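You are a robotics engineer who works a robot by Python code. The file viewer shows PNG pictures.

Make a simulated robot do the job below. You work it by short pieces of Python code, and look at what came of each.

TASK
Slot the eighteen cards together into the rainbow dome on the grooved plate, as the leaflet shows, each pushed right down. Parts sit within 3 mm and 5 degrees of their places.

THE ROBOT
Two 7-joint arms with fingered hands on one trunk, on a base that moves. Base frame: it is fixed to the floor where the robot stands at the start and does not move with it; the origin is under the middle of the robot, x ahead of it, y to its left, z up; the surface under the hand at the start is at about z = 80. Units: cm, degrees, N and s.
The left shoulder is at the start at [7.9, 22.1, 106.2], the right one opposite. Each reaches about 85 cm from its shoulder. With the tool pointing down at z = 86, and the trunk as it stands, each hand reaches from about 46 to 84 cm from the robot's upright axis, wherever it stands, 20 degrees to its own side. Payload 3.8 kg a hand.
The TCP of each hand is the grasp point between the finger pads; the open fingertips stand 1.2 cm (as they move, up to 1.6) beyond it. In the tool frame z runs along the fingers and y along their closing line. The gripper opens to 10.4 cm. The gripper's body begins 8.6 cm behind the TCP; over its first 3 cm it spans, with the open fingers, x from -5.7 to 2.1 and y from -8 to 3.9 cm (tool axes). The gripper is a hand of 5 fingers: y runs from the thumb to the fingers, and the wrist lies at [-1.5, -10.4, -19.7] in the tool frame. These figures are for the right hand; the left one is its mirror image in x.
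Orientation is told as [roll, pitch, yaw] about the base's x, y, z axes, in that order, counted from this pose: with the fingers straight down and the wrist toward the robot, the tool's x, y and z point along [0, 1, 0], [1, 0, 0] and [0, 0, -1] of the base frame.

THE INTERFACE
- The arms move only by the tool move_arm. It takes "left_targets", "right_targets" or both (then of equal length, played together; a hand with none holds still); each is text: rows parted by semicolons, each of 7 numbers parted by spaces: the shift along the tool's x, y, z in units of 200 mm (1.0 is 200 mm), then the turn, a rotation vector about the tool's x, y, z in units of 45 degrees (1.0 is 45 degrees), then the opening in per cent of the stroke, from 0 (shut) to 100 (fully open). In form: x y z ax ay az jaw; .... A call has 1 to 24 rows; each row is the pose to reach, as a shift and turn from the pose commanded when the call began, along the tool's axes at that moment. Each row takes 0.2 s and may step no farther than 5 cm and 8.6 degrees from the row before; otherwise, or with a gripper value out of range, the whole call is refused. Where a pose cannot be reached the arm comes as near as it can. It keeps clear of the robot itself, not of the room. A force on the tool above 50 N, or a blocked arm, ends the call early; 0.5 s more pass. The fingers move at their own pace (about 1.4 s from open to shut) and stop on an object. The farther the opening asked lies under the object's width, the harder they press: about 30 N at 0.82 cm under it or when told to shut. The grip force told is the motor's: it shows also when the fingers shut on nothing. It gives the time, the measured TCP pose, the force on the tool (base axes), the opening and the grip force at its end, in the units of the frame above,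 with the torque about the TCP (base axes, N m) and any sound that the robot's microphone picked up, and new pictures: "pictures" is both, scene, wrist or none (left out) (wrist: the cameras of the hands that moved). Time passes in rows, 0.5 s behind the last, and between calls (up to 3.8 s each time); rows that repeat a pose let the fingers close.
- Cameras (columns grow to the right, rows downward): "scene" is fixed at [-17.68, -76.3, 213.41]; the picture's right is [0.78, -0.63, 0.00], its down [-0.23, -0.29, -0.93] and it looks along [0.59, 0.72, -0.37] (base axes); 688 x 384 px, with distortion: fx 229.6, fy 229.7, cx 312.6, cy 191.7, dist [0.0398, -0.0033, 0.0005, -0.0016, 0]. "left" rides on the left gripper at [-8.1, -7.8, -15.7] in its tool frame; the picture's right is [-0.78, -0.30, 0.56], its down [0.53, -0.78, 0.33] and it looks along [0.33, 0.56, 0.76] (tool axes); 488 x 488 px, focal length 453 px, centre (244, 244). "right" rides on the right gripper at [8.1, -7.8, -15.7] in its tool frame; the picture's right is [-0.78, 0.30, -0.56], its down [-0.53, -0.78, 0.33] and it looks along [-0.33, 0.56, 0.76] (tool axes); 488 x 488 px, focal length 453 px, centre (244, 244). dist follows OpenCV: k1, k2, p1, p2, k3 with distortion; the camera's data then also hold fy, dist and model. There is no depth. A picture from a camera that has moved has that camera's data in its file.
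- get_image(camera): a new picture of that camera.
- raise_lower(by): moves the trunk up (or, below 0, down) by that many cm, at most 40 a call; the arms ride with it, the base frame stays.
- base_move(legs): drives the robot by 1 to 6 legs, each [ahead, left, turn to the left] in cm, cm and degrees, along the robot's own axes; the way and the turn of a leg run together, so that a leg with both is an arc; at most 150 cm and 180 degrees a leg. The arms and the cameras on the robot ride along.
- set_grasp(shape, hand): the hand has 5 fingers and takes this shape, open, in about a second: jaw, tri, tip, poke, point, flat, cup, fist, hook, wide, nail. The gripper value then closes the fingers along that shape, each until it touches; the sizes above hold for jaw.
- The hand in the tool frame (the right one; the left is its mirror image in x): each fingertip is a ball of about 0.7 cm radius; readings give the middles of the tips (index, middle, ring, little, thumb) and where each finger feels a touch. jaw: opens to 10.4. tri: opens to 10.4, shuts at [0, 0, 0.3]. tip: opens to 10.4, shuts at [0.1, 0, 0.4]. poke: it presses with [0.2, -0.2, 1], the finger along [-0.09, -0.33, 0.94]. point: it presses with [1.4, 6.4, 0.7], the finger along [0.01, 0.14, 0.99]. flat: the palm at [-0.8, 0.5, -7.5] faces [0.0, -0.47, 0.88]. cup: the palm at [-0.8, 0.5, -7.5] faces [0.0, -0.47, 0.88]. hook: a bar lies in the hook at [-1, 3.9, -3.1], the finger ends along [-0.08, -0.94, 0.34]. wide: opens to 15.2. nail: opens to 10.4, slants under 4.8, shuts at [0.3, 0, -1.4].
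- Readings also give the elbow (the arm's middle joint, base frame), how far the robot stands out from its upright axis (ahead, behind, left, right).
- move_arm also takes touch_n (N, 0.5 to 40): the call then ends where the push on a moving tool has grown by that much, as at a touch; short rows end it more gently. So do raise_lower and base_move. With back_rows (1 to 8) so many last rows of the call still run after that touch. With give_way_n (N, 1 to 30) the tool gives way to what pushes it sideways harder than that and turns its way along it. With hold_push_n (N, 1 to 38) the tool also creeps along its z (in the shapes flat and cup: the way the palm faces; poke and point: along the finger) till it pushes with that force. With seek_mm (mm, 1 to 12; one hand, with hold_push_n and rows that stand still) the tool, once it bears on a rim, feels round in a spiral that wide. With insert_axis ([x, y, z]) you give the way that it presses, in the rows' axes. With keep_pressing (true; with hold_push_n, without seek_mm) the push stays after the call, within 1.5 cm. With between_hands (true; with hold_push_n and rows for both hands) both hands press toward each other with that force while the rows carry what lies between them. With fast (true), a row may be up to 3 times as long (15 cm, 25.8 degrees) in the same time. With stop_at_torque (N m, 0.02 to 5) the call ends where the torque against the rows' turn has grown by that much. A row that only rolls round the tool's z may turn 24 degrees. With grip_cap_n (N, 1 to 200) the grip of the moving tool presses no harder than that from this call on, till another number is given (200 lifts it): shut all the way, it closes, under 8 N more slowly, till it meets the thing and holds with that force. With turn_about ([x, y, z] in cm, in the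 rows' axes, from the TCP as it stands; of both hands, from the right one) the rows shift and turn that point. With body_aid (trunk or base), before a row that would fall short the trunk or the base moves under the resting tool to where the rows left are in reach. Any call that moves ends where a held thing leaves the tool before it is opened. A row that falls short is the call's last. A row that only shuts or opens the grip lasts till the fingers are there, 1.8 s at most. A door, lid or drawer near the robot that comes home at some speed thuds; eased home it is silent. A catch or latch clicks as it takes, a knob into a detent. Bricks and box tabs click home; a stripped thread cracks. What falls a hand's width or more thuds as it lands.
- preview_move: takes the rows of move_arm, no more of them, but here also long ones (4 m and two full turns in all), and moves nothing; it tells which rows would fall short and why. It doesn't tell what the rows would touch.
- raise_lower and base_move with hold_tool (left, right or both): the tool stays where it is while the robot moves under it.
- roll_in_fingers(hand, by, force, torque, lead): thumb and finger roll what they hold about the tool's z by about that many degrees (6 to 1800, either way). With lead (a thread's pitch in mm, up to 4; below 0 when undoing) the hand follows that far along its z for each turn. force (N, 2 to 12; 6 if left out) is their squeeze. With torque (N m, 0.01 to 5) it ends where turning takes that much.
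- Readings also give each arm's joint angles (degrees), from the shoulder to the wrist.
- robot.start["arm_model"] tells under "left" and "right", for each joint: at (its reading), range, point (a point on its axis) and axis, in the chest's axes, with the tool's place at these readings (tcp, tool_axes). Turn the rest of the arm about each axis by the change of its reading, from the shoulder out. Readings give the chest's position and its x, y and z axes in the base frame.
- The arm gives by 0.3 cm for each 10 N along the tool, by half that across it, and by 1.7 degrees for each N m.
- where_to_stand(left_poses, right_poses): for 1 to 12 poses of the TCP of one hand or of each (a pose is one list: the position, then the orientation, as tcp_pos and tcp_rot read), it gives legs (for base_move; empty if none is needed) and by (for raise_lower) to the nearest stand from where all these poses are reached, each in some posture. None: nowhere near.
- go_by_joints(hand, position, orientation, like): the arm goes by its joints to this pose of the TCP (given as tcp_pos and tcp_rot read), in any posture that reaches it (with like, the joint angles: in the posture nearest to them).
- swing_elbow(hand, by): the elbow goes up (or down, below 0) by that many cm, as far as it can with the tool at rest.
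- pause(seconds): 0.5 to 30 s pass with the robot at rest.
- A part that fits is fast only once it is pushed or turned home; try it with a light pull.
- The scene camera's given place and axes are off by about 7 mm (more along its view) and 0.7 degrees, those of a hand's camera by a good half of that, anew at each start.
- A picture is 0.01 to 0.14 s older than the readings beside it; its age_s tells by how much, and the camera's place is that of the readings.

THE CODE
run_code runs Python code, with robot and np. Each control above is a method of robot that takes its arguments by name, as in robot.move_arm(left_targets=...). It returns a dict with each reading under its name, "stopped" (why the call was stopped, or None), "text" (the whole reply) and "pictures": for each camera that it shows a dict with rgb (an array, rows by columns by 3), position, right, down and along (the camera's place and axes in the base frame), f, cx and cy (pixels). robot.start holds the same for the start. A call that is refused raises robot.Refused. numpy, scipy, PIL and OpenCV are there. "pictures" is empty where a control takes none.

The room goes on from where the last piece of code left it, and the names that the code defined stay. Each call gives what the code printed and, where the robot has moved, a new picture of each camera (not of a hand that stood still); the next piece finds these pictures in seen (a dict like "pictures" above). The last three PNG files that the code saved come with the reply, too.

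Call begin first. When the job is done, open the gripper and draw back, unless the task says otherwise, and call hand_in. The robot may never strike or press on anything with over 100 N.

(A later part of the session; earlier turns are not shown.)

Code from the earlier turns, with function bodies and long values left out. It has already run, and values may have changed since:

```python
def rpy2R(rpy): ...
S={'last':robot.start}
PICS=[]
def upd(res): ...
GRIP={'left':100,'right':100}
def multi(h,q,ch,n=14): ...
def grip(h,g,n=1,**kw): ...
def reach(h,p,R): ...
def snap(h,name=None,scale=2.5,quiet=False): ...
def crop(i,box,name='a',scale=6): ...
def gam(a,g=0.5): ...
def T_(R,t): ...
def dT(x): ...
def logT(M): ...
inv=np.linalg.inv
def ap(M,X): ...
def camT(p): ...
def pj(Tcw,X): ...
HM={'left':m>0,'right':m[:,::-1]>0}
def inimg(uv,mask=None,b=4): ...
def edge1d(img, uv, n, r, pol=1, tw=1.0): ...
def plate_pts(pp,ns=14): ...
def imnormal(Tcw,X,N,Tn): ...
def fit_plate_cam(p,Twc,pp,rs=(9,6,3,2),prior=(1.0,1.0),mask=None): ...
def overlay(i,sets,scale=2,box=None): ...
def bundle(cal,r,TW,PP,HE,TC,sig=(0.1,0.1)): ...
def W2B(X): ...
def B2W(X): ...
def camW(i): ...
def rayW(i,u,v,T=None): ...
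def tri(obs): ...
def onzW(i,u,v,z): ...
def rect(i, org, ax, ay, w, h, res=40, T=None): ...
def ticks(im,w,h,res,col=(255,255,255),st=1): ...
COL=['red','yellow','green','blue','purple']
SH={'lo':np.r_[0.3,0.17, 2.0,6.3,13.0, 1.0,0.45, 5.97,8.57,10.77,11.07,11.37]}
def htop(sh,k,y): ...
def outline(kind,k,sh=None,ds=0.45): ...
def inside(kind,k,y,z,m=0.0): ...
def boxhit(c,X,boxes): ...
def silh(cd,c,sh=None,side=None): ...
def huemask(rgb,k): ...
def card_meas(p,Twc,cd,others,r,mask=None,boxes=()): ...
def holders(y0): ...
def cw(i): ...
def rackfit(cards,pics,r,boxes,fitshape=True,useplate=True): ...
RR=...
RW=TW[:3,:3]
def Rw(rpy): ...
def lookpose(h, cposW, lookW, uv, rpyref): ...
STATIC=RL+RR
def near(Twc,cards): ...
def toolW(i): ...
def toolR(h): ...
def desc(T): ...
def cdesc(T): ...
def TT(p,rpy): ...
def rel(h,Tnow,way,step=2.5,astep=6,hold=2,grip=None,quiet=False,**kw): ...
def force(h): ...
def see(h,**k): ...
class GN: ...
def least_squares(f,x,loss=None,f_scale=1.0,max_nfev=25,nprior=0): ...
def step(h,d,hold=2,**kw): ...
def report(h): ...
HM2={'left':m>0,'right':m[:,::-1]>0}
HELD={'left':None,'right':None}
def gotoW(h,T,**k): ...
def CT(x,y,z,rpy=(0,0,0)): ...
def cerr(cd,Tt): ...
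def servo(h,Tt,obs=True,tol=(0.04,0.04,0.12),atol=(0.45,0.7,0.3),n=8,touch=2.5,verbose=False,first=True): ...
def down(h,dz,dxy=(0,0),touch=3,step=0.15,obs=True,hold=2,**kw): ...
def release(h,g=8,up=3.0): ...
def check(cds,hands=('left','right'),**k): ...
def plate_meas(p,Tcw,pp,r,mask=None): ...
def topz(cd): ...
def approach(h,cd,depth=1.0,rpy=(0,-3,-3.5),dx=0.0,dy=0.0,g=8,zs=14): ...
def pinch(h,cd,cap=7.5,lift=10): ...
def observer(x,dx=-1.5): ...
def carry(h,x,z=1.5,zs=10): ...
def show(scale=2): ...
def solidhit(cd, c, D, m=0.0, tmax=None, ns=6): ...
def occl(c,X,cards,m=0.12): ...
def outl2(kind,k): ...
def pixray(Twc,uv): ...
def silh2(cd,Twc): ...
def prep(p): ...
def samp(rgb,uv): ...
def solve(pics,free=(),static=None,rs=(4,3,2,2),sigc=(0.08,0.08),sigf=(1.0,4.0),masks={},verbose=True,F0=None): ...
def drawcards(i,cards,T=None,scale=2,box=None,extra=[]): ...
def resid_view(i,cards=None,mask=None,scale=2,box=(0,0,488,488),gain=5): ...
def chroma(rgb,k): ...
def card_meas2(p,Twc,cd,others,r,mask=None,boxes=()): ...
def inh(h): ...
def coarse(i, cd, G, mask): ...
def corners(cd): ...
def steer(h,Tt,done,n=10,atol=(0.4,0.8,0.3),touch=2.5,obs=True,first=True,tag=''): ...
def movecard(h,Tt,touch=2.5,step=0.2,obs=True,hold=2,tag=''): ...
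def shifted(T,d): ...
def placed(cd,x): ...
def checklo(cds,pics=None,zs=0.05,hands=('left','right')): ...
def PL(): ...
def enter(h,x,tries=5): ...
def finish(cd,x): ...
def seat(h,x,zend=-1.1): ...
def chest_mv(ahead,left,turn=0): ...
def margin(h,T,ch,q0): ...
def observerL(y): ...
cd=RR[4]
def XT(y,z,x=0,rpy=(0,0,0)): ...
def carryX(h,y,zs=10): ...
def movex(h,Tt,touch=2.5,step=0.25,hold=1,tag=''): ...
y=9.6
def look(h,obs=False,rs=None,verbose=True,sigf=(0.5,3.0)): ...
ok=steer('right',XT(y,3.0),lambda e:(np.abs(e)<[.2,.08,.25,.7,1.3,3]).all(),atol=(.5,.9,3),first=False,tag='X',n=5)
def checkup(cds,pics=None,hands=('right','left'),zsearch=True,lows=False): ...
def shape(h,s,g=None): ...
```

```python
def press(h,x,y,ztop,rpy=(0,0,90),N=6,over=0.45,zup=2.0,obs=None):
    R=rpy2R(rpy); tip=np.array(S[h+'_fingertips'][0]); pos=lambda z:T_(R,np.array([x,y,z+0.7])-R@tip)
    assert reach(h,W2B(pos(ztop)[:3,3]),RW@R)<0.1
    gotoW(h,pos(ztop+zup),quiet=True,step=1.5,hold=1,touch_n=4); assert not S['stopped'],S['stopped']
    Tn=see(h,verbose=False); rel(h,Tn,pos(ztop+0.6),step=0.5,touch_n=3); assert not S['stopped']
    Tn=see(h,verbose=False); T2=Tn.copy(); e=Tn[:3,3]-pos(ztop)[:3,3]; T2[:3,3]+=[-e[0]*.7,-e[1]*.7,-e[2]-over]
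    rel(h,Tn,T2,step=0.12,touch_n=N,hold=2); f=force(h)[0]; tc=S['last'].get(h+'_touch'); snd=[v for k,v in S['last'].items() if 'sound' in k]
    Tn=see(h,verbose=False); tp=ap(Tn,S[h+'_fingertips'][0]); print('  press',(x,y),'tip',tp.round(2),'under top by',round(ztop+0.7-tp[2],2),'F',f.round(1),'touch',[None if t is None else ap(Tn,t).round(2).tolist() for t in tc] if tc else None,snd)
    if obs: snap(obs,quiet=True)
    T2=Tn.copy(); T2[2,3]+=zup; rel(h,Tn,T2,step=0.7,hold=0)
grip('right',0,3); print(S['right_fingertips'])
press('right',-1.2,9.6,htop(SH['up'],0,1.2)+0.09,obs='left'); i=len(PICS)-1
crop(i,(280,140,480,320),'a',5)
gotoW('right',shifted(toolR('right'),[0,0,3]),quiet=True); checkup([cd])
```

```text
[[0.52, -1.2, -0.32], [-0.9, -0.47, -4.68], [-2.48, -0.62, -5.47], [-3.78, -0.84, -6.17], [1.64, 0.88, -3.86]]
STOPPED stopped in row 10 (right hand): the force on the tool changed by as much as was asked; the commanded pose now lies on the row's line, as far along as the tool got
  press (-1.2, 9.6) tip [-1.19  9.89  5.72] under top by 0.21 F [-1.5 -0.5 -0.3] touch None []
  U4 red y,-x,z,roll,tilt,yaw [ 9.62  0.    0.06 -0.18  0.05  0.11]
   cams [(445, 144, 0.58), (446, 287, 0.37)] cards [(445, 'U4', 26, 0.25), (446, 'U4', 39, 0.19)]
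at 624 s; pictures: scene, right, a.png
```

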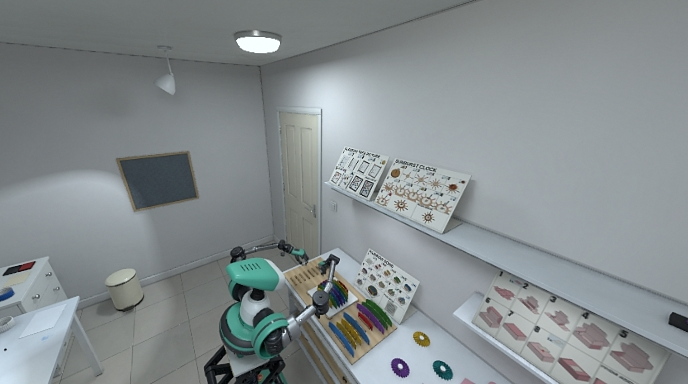

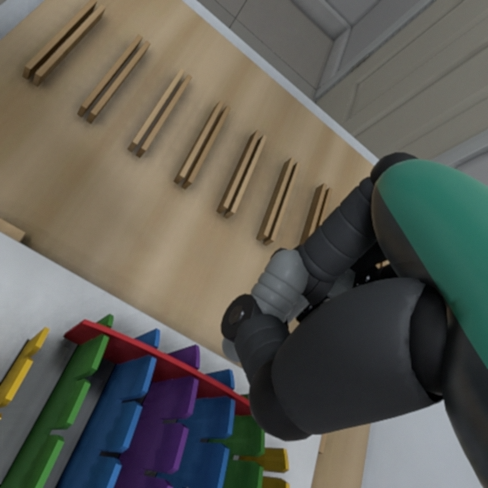

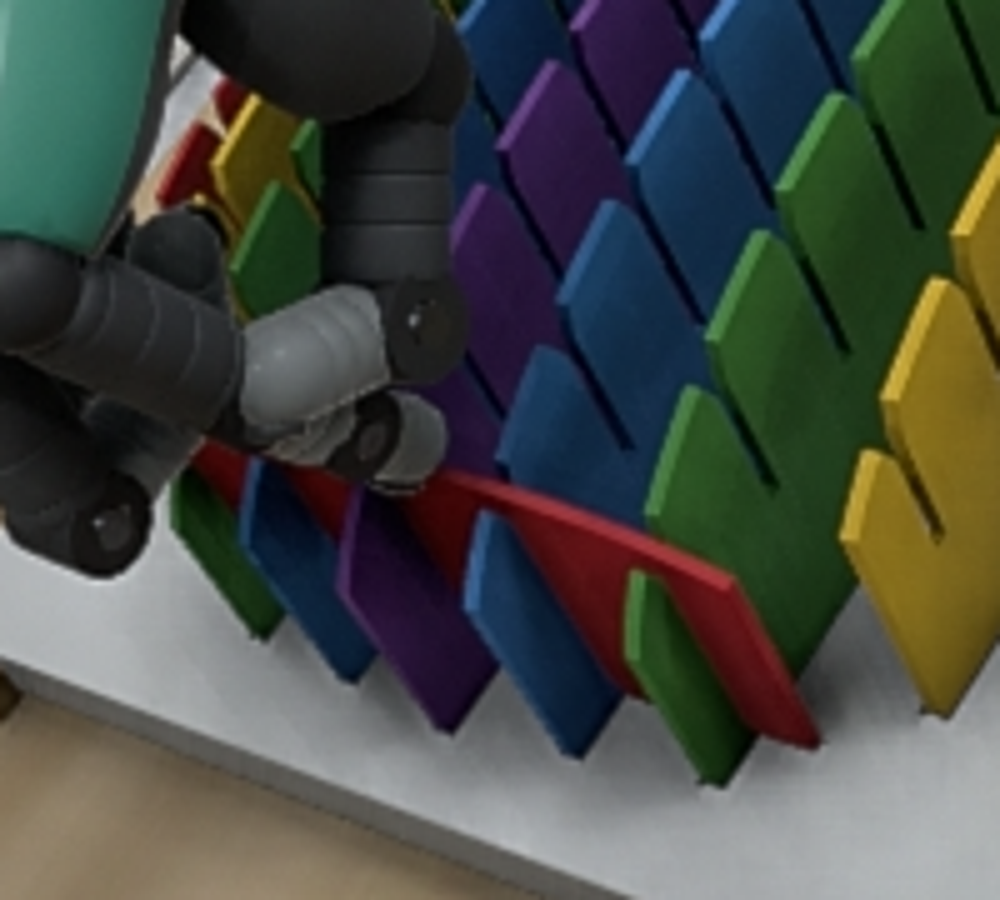

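```python
cd['T']=XT(9.6,0.07)
gotoW('right',TT([0,0,17],[0,-4,80]),quiet=True); shape('right','tri',8); report('right')
gotoW('right',TT([2,-14,17],[0,-4,40]),quiet=True)
observerL(-9.6); checklo(PL(),[snap('left',quiet=True),snap('right',quiet=True)])
cd=RR[5]; Tn=approach('right',cd,0.78,(0,-6.5,0),dx=-0.1); assert not S['stopped']
pinch('right',cd,cap=6); carryX('right',-9.6); show()
```

```text
F [ 0.13  0.05 -0.03] M [0.01 0.   0.02] gap 0.96 gf 0.1 tips [[0.91, 1.13, 0.43], [-0.81, 1.07, 0.36], [0.0, -1.25, 0.31]] {}
obs [ -9.5   3.1  16.6  -5.4 -20.3 -35.6] None
  L3 red [-9.59 -0.02 -1.07  0.1  -0.1   0.05]
  L7 yellow [-7.2   0.01 -1.07  0.1  -0.1   0.07]
  L0 green [-4.79  0.06 -1.07  0.05 -0.05 -0.  ]
  L5 blue [-2.4   0.05 -1.09  0.09  0.2   0.06]
  L8 purple [-0.    0.05 -1.11  0.01  0.22 -0.02]
  L4 blue [ 2.4   0.06 -1.08  0.08  0.14 -0.04]
  L1 green [ 4.8   0.07 -1.11  0.04  0.14  0.  ]
  L6 yellow [ 7.2   0.05 -1.1  -0.01  0.41 -0.1 ]
  L2 red [ 9.6   0.01 -1.11 -0.04 -0.16  0.02]
  above [-0.026  0.079  0.176  0.096 -0.319  0.129]
  at [-0.098  0.022 -0.009  0.15  -0.324  0.075]
  F [-0.36 -0.31 -0.17] M [-0.03 -0.04  0.  ] gap 0.96 gf 0.2 tips [[0.91, 1.13, 0.43], [-0.87, 1.06, 0.38], [0.0, -1.25, 0.31]] {}
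  F [0.53 0.13 0.14] M [-0.03  0.01  0.01] gap 0.01 gf 6.0 tips [[0.92, 0.72, 0.4], [-0.89, 0.58, 0.41], [0.0, -0.69, 0.34]] {'right_touch': [[0.88, 0.15, 0.22], [-0.86, 0.07, 0.26], None, None, [0.05, -0.13, 0.29]]}
  inh [-0.438 -0.091 -4.621 -1.021  3.703 -0.546] F [ 0.1 -0.   0. ]
  F [0.45 0.26 0.65] M [-0.04  0.01 -0.03] gap 0.01 gf 5.8 tips [[0.92, 0.72, 0.4], [-0.89, 0.58, 0.41], [0.0, -0.69, 0.34]] {'right_touch': [[0.87, 0.14, 0.38], [-0.9, 0.07, 0.26], None, None, [0.0, -0.07, 0.35]]}
  cams [(453, 183, 0.2)] cards [(453, 'U5', 42, 0.5)]
 card [  3.86  -27.863  10.144  -0.945  -2.785  -0.073] sd [0.023 0.016 0.051 0.214 0.14  0.15 ] 
 tool [  3.893 -27.836  14.564   0.174  -6.803   0.121] inhand [-0.557 -0.04  -4.384 -1.142  4.018 -0.207]
  cams [(454, 271, 0.42), (455, 571, 0.39)] cards [(454, 'U5', 44, 0.5), (455, 'U5', 43, 0.4)]
 card [-0.222 -9.562  9.57   1.894  0.773 89.945] sd [0.006 0.007 0.011 0.123 0.1   0.056] 
 tool [-0.07  -9.386 14.296  1.023 -3.859 90.038] inhand [-0.494  0.068 -4.706  0.861  4.63  -0.177]
at 654 s; pictures: scene, right, left, a.png
```

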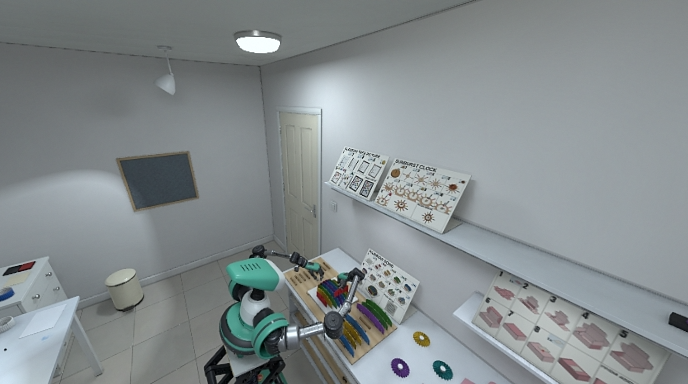

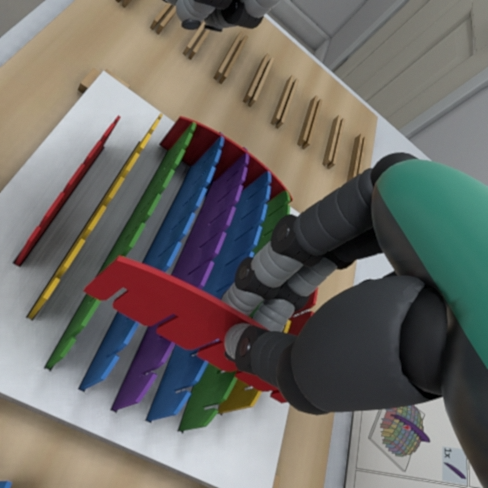

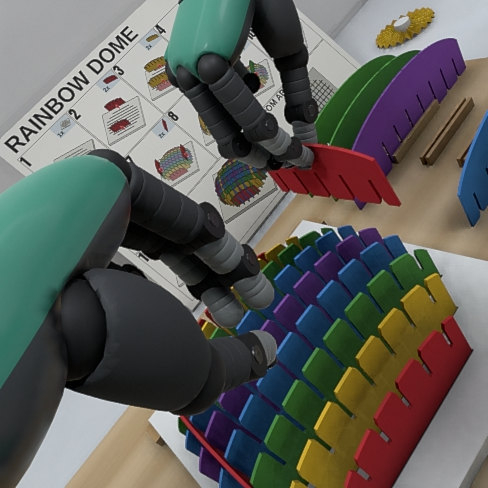

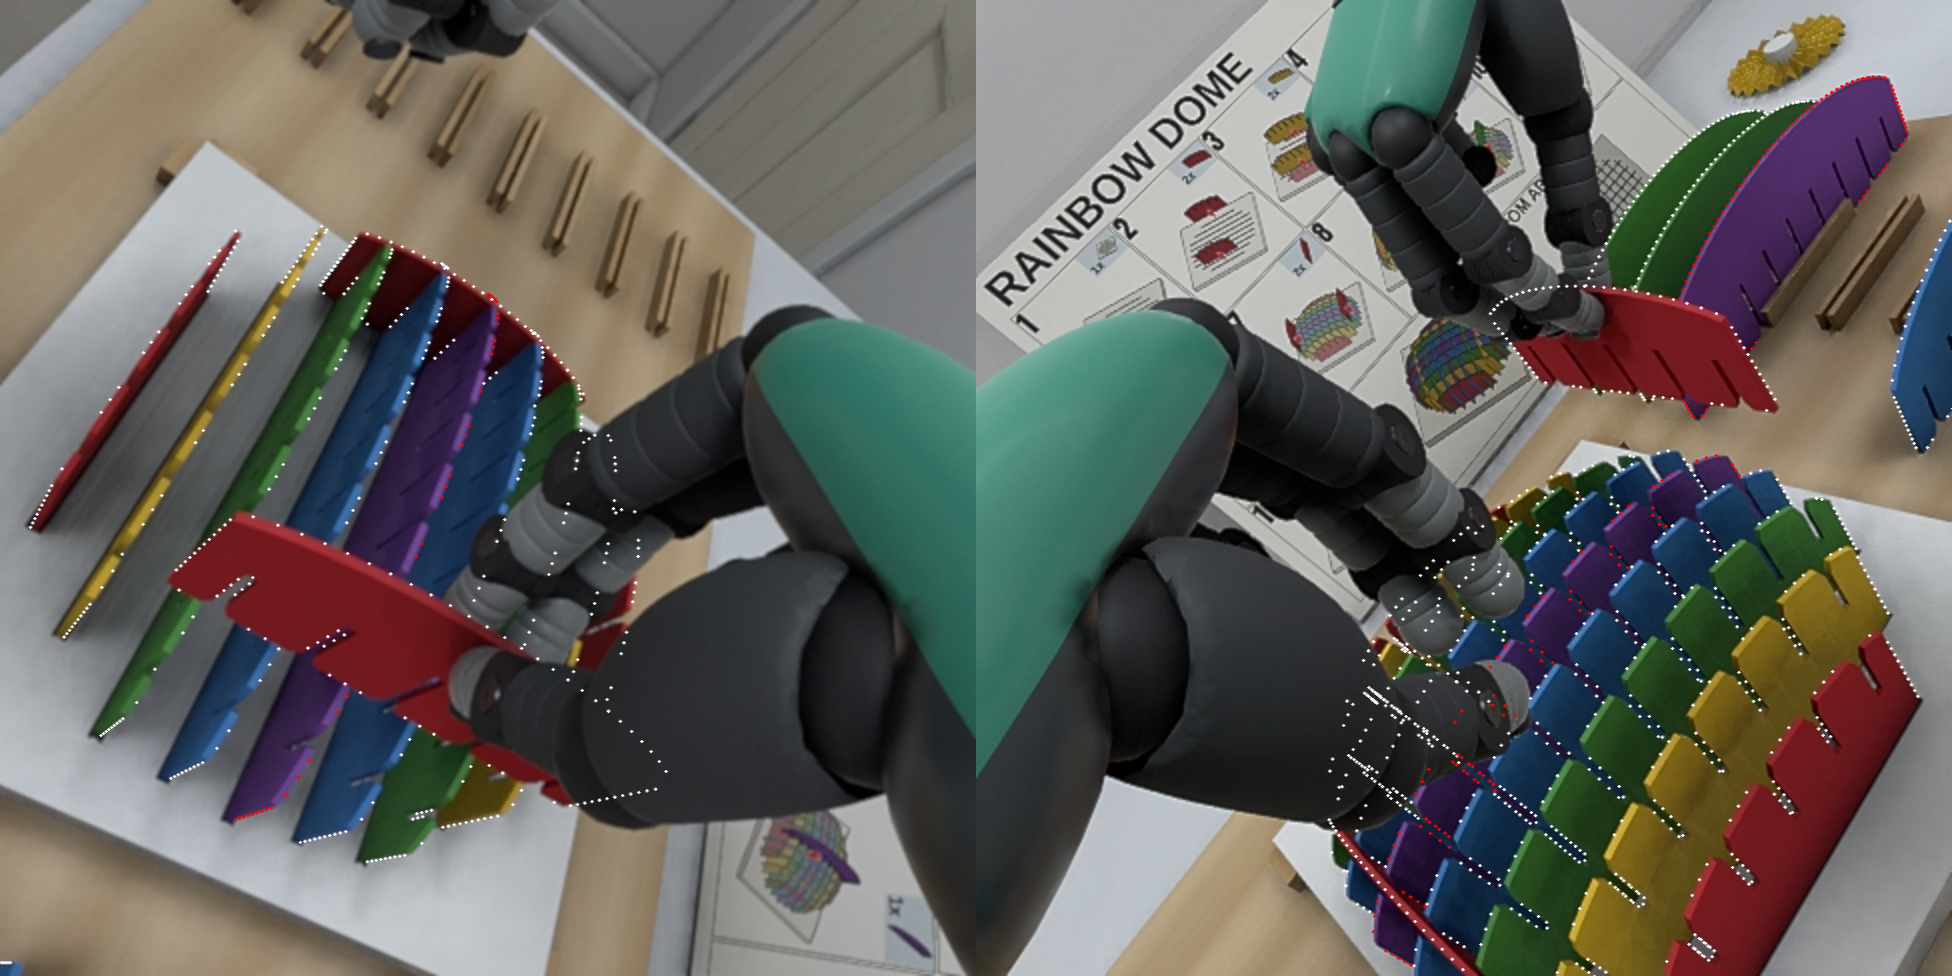

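```python
def hlo(y): return float(htop(SH['lo'],4,y)-1.1)
def insertX(y,tries=4):
    h='right'; cd=HELD[h][0]; ztop=hlo(y); yy=y+np.mean([c['T'][1,3] for c in PL()[0:9]])*0.7; S['guide']=None
    for a in range(tries):
        if not steer(h,XT(yy,ztop+0.65),lambda e:(np.abs(e)<[.07,.12,.2,.7,1.0,.6]).all(),atol=(.5,.8,.45),first=False,tag='X',n=12):
            if S['stopped']: return False
            continue
        stp=movex(h,XT(yy,ztop-0.75),touch=2,tag='in',step=0.3); e=cerr(cd,XT(yy,0))
        if not stp and e[2]<ztop-0.45 and abs(e[0])<0.2 and abs(e[5])<2.2 and abs(e[3])<4.5: break
        movex(h,shifted(cd['T'],[0,0,ztop+0.7-e[2]]),touch=5,tag='back')
    else: return False
    S['guide']=yy
    zrel=max(hlo(y-1.4),hlo(y-0.7),hlo(y+1.4)-0.3)+1.3+inh(h)[2]; zf=ztop/2+0.45; print('  zf',round(zf,2),'zrel',round(zrel,2))
    while cd['T'][2,3]>zf+0.35:
        if movex(h,XT(yy,max(zf,cd['T'][2,3]-0.9)),touch=2.2,tag='mid',step=0.25): return False
    if not steer(h,XT(yy,zf),lambda e:(np.abs(e)<[.2,.08,.3,.6,1.3,3]).all(),atol=(.45,.9,3),first=False,tag='Y',n=6) and S['stopped']: return False
    while cd['T'][2,3]>zrel+0.15:
        z0=cd['T'][2,3]
        if movex(h,XT(yy,max(zrel,z0-0.9)),touch=2.5,tag='low',step=0.15,hold=2): return False
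        if force(h)[0][2]>2.5: return False
    return True
def letgo(y):
    cd=HELD['right'][0]; S['guide']=None; release('right',7,up=4.5); cd['gy']=y; cd['placed']=True; checkup([cd])
y=-9.6; ok=insertX(y); print(ok)
if ok: letgo(y)
show()
```

```text
X err [ 0.01  0.22  3.69  1.89  0.77 -0.06] F [ 0.9 -0.6  0.2]
  X err [ 0.04 -0.09 -0.01  0.3   0.86 -0.35] F [0.4 0.6 0.6]
  in y,-x,z,roll,tilt,yaw [-9.55  0.09  4.43 -0.23 -0.18 -0.06] F [ 0.3 -0.2 -1.1] inh [-0.5  0.  -4.7  0.6  4.7 -0.5]  [(458, 'U5', 45, 0.49), (459, 'U5', 32, 0.33)]
  zf 3.06 zrel 2.16
  mid y,-x,z,roll,tilt,yaw [-9.6   0.01  3.66 -0.11  0.24 -0.1 ] F [0.5 0.3 0.5] inh [-0.5  0.  -4.7  0.4  4.7 -0.6]  [(460, 'U5', 41, 0.54), (461, 'U5', 26, 0.12)]
  mid y,-x,z,roll,tilt,yaw [-9.57  0.04  3.   -0.21 -0.03 -0.57] F [ 0.  -0.3  0.2] inh [-0.5  0.  -4.7  0.3  4.5 -1.1]  [(462, 'U5', 36, 0.58), (463, 'U5', 25, 0.14)]
  Y err [ 0.    0.04 -0.06 -0.21 -0.03 -0.57] F [ 0.  -0.3  0.2]
  low y,-x,z,roll,tilt,yaw [-9.52 -0.07  2.15 -0.08 -0.13 -0.82] F [-0.2  0.2  0.2] inh [-0.5  0.  -4.6  0.3  4.5 -1.9]  [(464, 'U5', 26, 0.29), (465, 'U5', 23, 0.25)]
True
  F [ 0.1  -0.16 -0.02] M [-0.02 -0.    0.  ] gap 0.59 gf 0.0 tips [[0.85, 1.14, 0.43], [-0.82, 1.08, 0.45], [0.0, -1.04, 0.25]] {}
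  U5 red y,-x,z,roll,tilt,yaw [-9.58  0.02  0.07  0.13  0.11 -0.29]
   cams [(466, 248, 0.49), (467, 588, 0.43)] cards [(466, 'U5', 36, 0.18), (467, 'U5', 29, 0.19)]
at 666 s; pictures: scene, right, a.png
```

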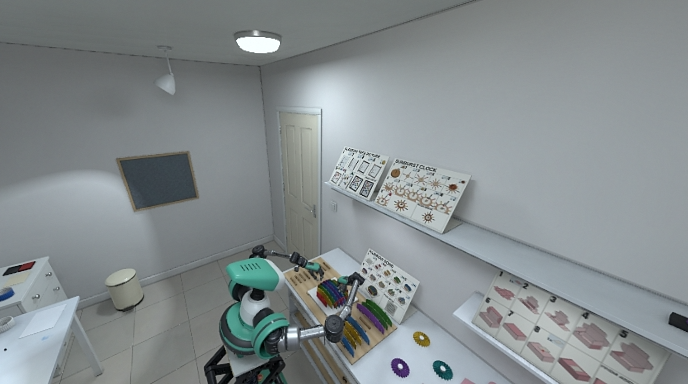

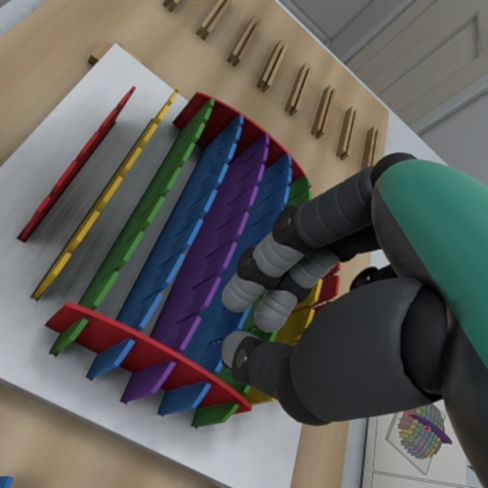

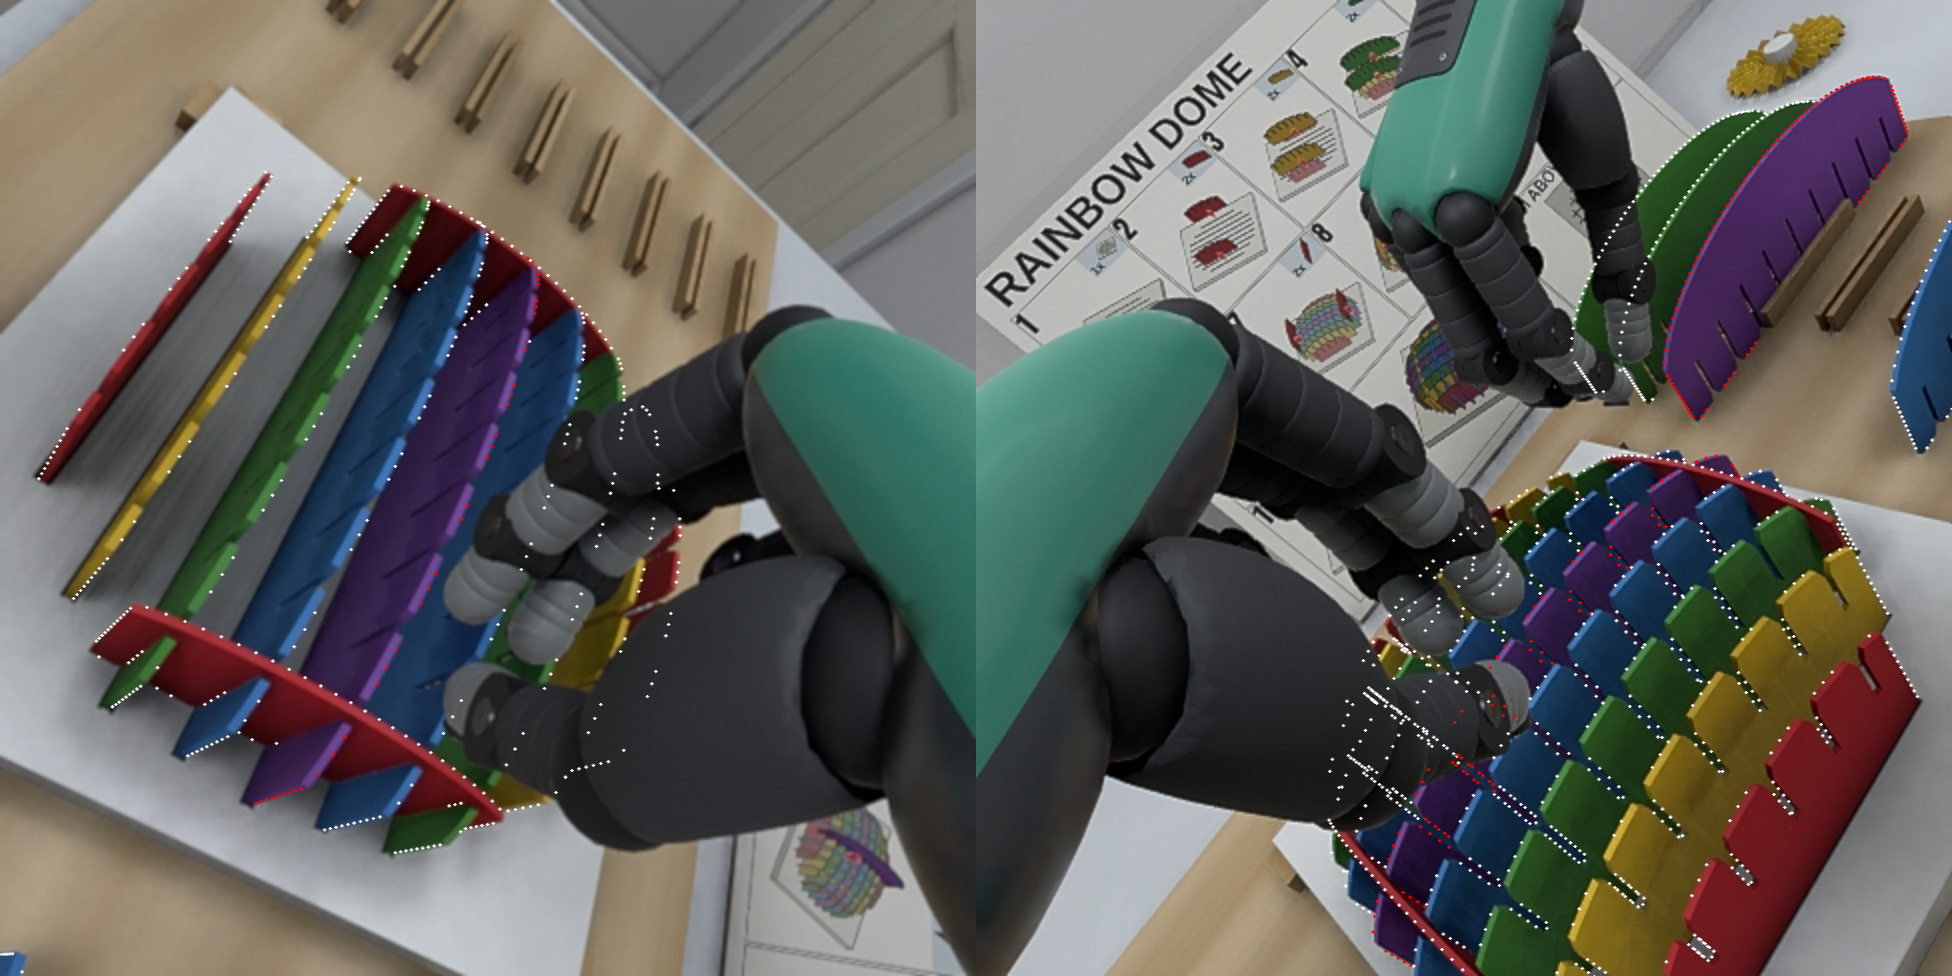

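```python
def settle(cd):
    e=cerr(cd,XT(0,0)); assert abs(e[2]-0.07)<0.13 and abs(e[3])<0.6,e; cd['T']=XT(e[0],0.07,-e[1])
def cross(cd,y,depth=0.78,pitch=-4):
    Tn=toolR('right'); gotoW('right',shifted(Tn,[0,0,max(0,16-Tn[2,3])]),quiet=True); gotoW('right',TT([-2,-16,17],[0,-4,35]),quiet=True)
    observerL(y); checklo(PL(),[snap('left',quiet=True),snap('right',quiet=True)]) if False else None
    approach('right',cd,depth,(0,pitch,0)); assert not S['stopped']
    pinch('right',cd,cap=6); carryX('right',y)
    ok=insertX(y); print(ok)
    if ok: letgo(y)
    return ok
settle(cd); cd=RR[1]; cross(cd,-7.2); show()
```

```text
obs [ -9.1   5.6  16.3  -5.4 -20.3 -35.6] None
  above [ 0.075  0.081  0.002 -0.068  0.285  0.168]
  at [ 0.011 -0.129 -0.098 -0.054  0.235  0.162]
  F [-0.32 -0.05 -0.19] M [ 0.02 -0.03 -0.02] gap 0.76 gf 0.1 tips [[0.8, 1.13, 0.5], [-0.79, 1.09, 0.44], [0.03, -1.13, 0.4]] {}
  F [ 0.02 -0.09  0.23] M [ 0.03 -0.02 -0.01] gap 0.0 gf 6.1 tips [[0.85, 0.48, 0.48], [-0.86, 0.64, 0.4], [0.0, -0.8, 0.31]] {'right_touch': [[0.94, -0.01, 0.48], [-0.9, 0.02, 0.39], None, None, [0.08, -0.17, 0.31]]}
  inh [-0.611  0.202 -5.72   0.74   4.431  3.638] F [ 0.  -0.5  0.3]
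  F [ 0.27  0.32 -0.25] M [ 0.    0.   -0.01] gap 0.0 gf 6.1 tips [[0.93, 0.36, 0.4], [-0.89, 0.61, 0.39], [0.0, -0.8, 0.31]] {'right_touch': [[0.89, -0.22, 0.44], [-0.92, 0.05, 0.33], None, None, [0.13, -0.12, 0.52]]}
  cams [(472, 381, 0.36)] cards [(472, 'U1', 54, 0.47)]
 card [-12.388 -27.576  10.376   3.062  -0.264   4.263] sd [0.016 0.012 0.041 0.184 0.091 0.09 ] 
 tool [-12.021 -27.982  15.648  -0.085  -3.711   0.137] inhand [-0.706  0.415 -5.237  3.415  3.431  4.139]
  cams [(473, 359, 0.52), (474, 553, 0.46)] cards [(473, 'U1', 81, 0.49), (474, 'U1', 53, 0.37)]
 card [ 0.193 -7.002  9.497 -3.564  1.471 88.272] sd [0.005 0.005 0.009 0.068 0.064 0.027] 
 tool [-0.022 -6.669 15.196 -3.302 -3.86  86.332] inhand [-0.701  0.091 -5.668 -0.119  5.208  2.252]
  X err [ 0.17 -0.19  2.64 -3.56  1.47 -1.73] F [ 0.1 -0.3 -1.3]
  X err [-0.06  0.2  -0.1   1.12  0.26 -1.37] F [ 0.4 -0.2 -0.1]
  X err [ 0.05 -0.02 -0.02  0.07  0.44 -0.33] F [ 0.4 -0.7 -0.8]
  in y,-x,z,roll,tilt,yaw [-7.19 -0.05  5.51 -0.13 -0.12  0.15] F [-0.3 -0.1  0.1] inh [-0.7  0.2 -5.7  1.   5.2  1.3]  [(479, 'U1', 78, 0.56), (480, 'U1', 52, 0.35)]
  zf 3.55 zrel 1.89
  mid y,-x,z,roll,tilt,yaw [-7.21 -0.11  4.67 -1.14 -0.07  0.48] F [-0.5  0.5  0. ] inh [-0.7  0.1 -5.6  0.2  5.3  1.7]  [(481, 'U1', 79, 0.56), (482, 'U1', 41, 0.36)]
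  mid y,-x,z,roll,tilt,yaw [-7.16 -0.04  3.74 -0.05 -0.4  -0.07] F [0.3 0.3 0. ] inh [-0.6  0.1 -5.7  0.   5.   1.7]  [(483, 'U1', 61, 0.35), (484, 'U1', 33, 0.4)]
  Y err [ 0.01 -0.04  0.19 -0.05 -0.4  -0.07] F [0.3 0.3 0. ]
  low y,-x,z,roll,tilt,yaw [-7.14  0.05  2.92  0.15  0.32 -0.44] F [ 0.1  0.2 -0.4] inh [-0.7  0.1 -5.6 -0.2  5.3  1.3]  [(485, 'U1', 58, 0.48), (486, 'U1', 28, 0.41)]
  low y,-x,z,roll,tilt,yaw [-7.17  0.    2.06 -0.05  0.09 -0.07] F [ 0.3 -0.3  0.1] inh [-0.6  0.1 -5.6 -0.4  5.1  1.1]  [(487, 'U1', 33, 0.34), (488, 'U1', 22, 0.17)]
  low y,-x,z,roll,tilt,yaw [-7.14 -0.03  1.85 -0.27 -0.29  0.18] F [-0.1  0.1  0.4] inh [-0.6  0.1 -5.6 -0.4  4.9  1.4]  [(489, 'U1', 40, 0.37), (490, 'U1', 25, 0.32)]
True
  F [ 0.06  0.03 -0.09] M [ 0.   -0.02  0.03] gap 0.61 gf 0.1 tips [[0.92, 1.06, 0.37], [-0.8, 1.01, 0.42], [-0.07, -1.23, 0.33]] {}
  U1 yellow y,-x,z,roll,tilt,yaw [-7.16  0.    0.04  0.35 -0.08 -0.19]
   cams [(491, 275, 0.48), (492, 611, 0.5)] cards [(491, 'U1', 28, 0.24), (492, 'U1', 13, 0.48)]
at 705 s; pictures: scene, right, left, a.png
```

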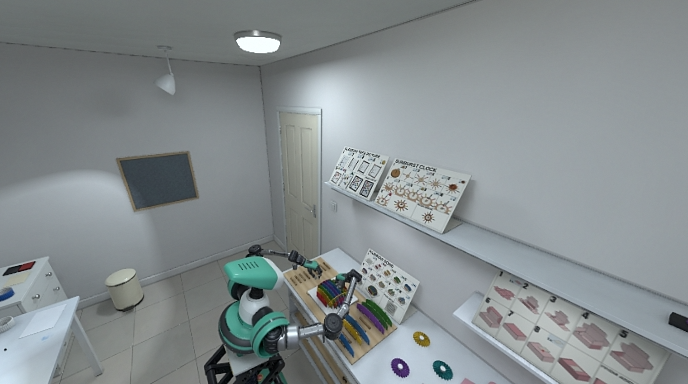

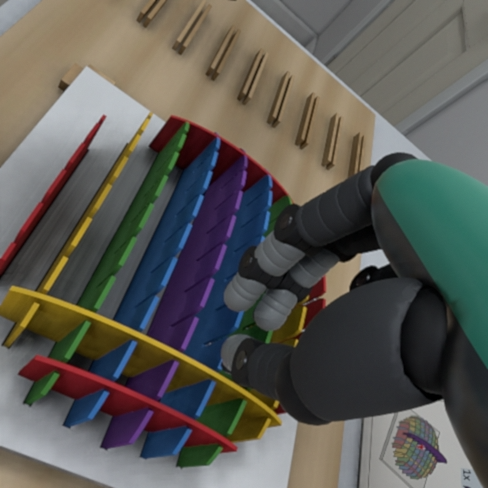

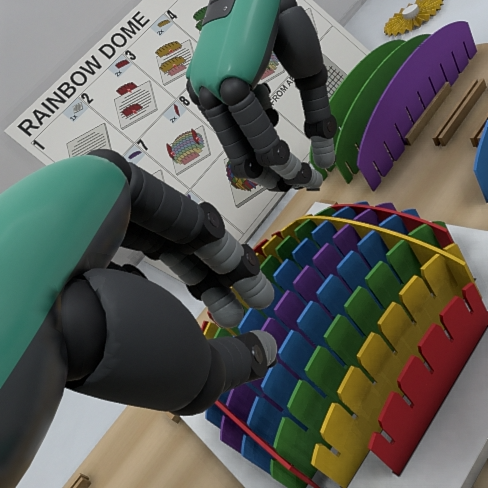

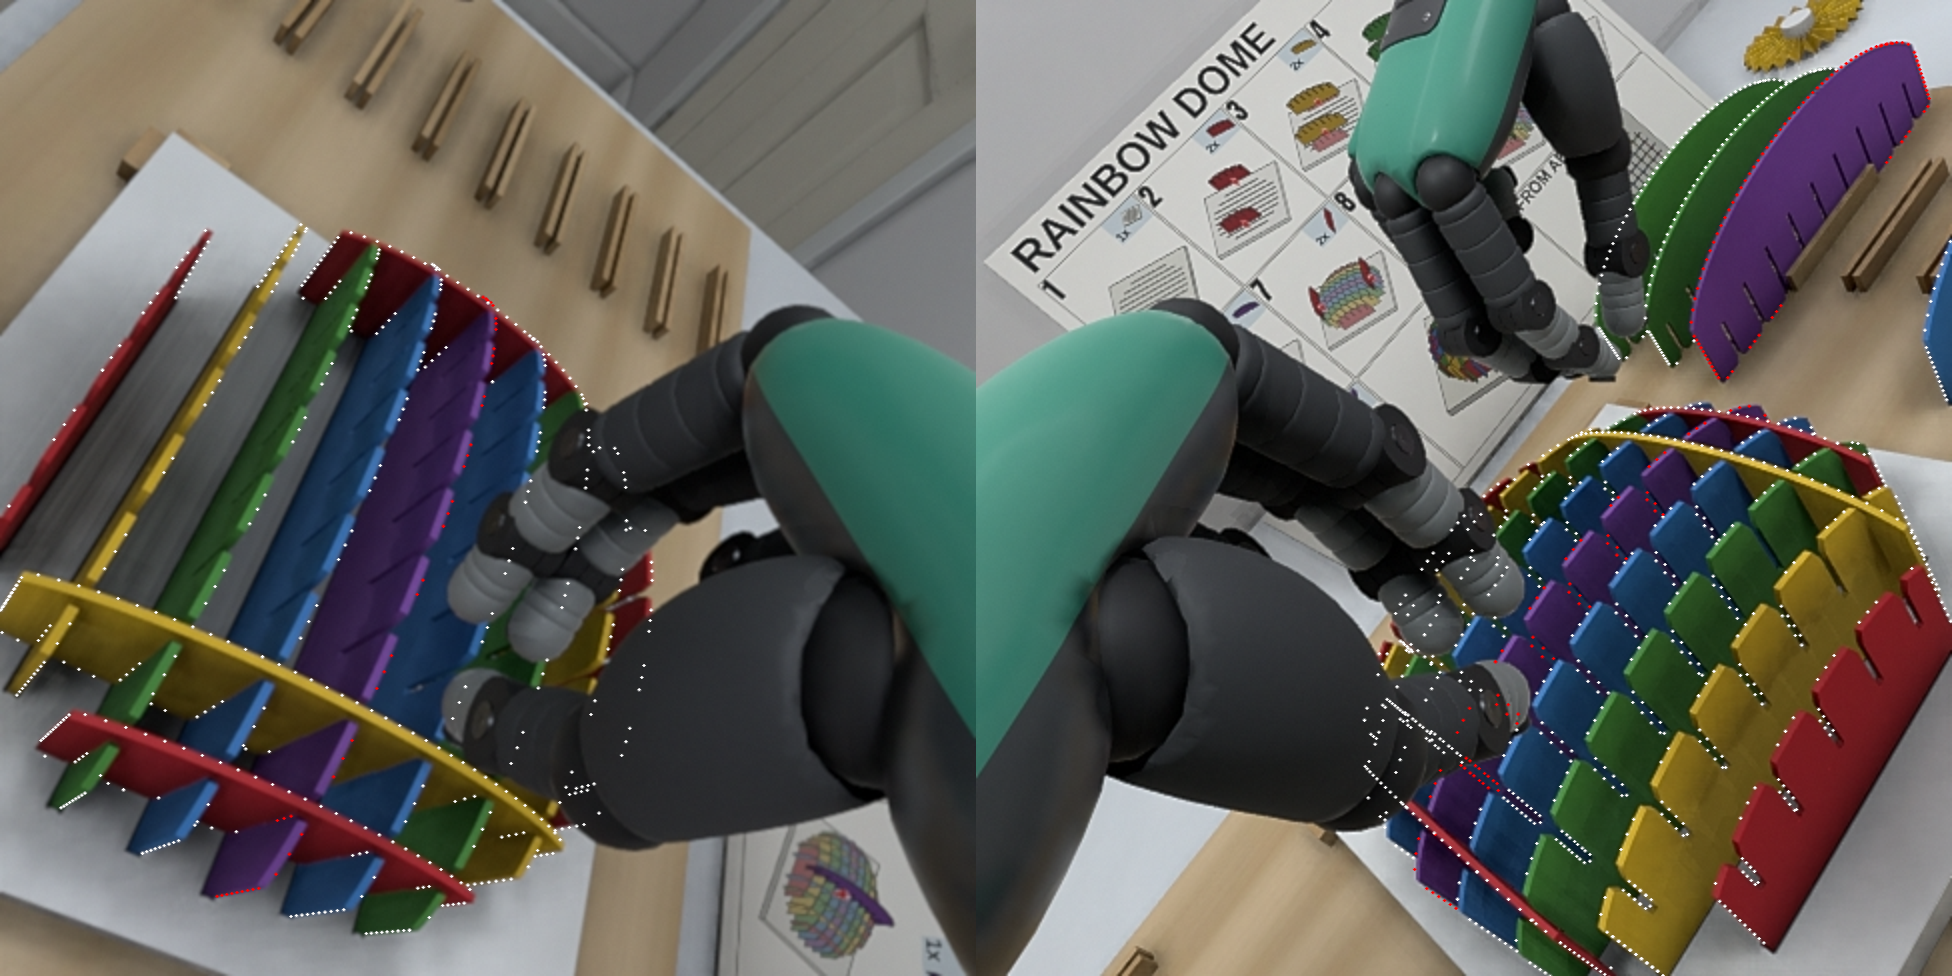

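```python
def cross(cd,y,depth=0.78,pitch=-4):
    Tn=toolR('right'); gotoW('right',shifted(Tn,[0,0,max(0,16-Tn[2,3])]),quiet=True); gotoW('right',TT([-2,-16,17],[0,-4,35]),quiet=True)
    observerL(y)
    approach('right',cd,depth,(0,pitch,0)); assert not S['stopped']
    pinch('right',cd,cap=6,lift=10.5); carryX('right',y,zs=10.5)
    ok=insertX(y); print(ok)
    if ok: letgo(y)
    return ok
settle(cd); cd=RR[2]; cross(cd,7.2); show(1.5)
```

```text
obs [ -9.5  20.2  16.5  -5.4 -20.3 -35.8] None
  above [ 0.041 -0.007  0.107  0.063  0.182 -0.165]
  at [ 0.017 -0.146  0.015  0.033  0.155 -0.175]
  F [-0.06 -0.03  0.13] M [ 0.01  0.01 -0.01] gap 0.61 gf 0.1 tips [[0.92, 1.06, 0.37], [-0.8, 1.01, 0.42], [-0.07, -1.23, 0.33]] {}
  F [-0.21  0.21  0.07] M [ 0.   -0.04  0.  ] gap 0.02 gf 6.2 tips [[0.91, 0.74, 0.39], [-0.81, 0.74, 0.39], [0.01, -0.69, 0.37]] {'right_touch': [[0.88, 0.06, 0.45], [-0.79, 0.13, 0.38], None, None, [-0.04, -0.12, 0.43]]}
  inh [-0.388  0.022 -5.7   -1.168  3.628 -0.589] F [ 0.1 -0.   0.3]
  F [ 0.06 -0.03  0.23] M [-0.03  0.01  0.  ] gap 0.02 gf 6.6 tips [[0.91, 0.74, 0.39], [-0.81, 0.74, 0.39], [0.01, -0.69, 0.37]] {'right_touch': [[0.92, 0.15, 0.41], [-0.73, 0.14, 0.36], None, None, [0.03, -0.08, 0.39]]}
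  cams [(497, 271, 0.25)] cards [(497, 'U2', 62, 0.44)]
 card [ -8.119 -28.103  10.531  -0.577  -0.265  -0.634] sd [0.014 0.013 0.029 0.176 0.095 0.07 ] 
 tool [ -8.069 -28.152  16.185   0.086  -3.792  -0.207] inhand [-0.425  0.04  -5.638 -0.691  3.526 -0.433]
  cams [(498, 153, 0.52), (499, 316, 0.39)] cards [(498, 'U2', 77, 0.46), (499, 'U2', 55, 0.31)]
 card [-0.211  7.314 10.358  0.197 -0.217 89.876] sd [0.006 0.006 0.01  0.064 0.07  0.032] 
 tool [-0.048  7.344 16.109  0.733 -3.488 90.63 ] inhand [-0.378  0.09  -5.741 -0.583  3.261 -0.797]
  X err [ 0.09  0.21  3.5   0.2  -0.22 -0.12] F [-0.4 -0.6 -0.1]
  X err [ 0.08 -0.09  0.08  0.33 -0.25 -0.16] F [-0.5  0.7  0. ]
  X err [-0.01 -0.06  0.04  0.31 -0.22 -0.07] F [-0.2 -0.5  0.2]
  in y,-x,z,roll,tilt,yaw [ 7.11 -0.    5.47  0.41  0.19  0.61] F [-0.1 -0.3  0.3] inh [-0.4  0.1 -5.8  0.   3.3  0. ]  [(504, 'U2', 66, 0.5), (505, 'U2', 40, 0.34)]
  zf 3.55 zrel 2.12
  mid y,-x,z,roll,tilt,yaw [ 7.32  0.05  4.5  -0.08 -0.35  0.18] F [ 0.6 -0.6  0. ] inh [-0.4  0.1 -5.7 -0.2  3.2  0.1]  [(506, 'U2', 62, 0.5), (507, 'U2', 27, 0.38)]
  mid y,-x,z,roll,tilt,yaw [ 7.21  0.02  3.62  0.38 -0.12 -0.06] F [-0.2 -0.1 -0.3] inh [-0.4  0.1 -5.7  0.4  2.9  0.2]  [(508, 'U2', 50, 0.5), (509, 'U2', 18, 0.44)]
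  Y err [-0.01  0.02  0.06  0.38 -0.12 -0.06] F [-0.2 -0.1 -0.3]
  low y,-x,z,roll,tilt,yaw [ 7.21 -0.05  2.77 -0.36  0.09 -0.4 ] F [-0.2  0.3 -0. ] inh [-0.3  0.1 -5.7  0.1  2.8 -0.1]  [(510, 'U2', 40, 0.35), (511, 'U2', 13, 0.4)]
  low y,-x,z,roll,tilt,yaw [ 7.24 -0.03  2.18 -0.7   0.4   0.1 ] F [ 0.   0.  -0.1] inh [-0.4  0.  -5.7 -0.7  3.4 -0.1]  [(512, 'U2', 35, 0.32), (513, 'U2', 11, 0.14)]
True
  F [-0.13  0.02  0.08] M [-0.03 -0.02  0.01] gap 0.82 gf 0.1 tips [[0.94, 1.07, 0.42], [-0.81, 1.08, 0.35], [0.05, -1.11, 0.24]] {}
  U2 yellow y,-x,z,roll,tilt,yaw [ 7.2  -0.01  0.08 -0.04  0.23 -0.02]
   cams [(514, 162, 0.42), (515, 350, 0.37)] cards [(514, 'U2', 32, 0.21), (515, 'U2', 20, 0.2)]
at 746 s; pictures: scene, right, left, a.png
```

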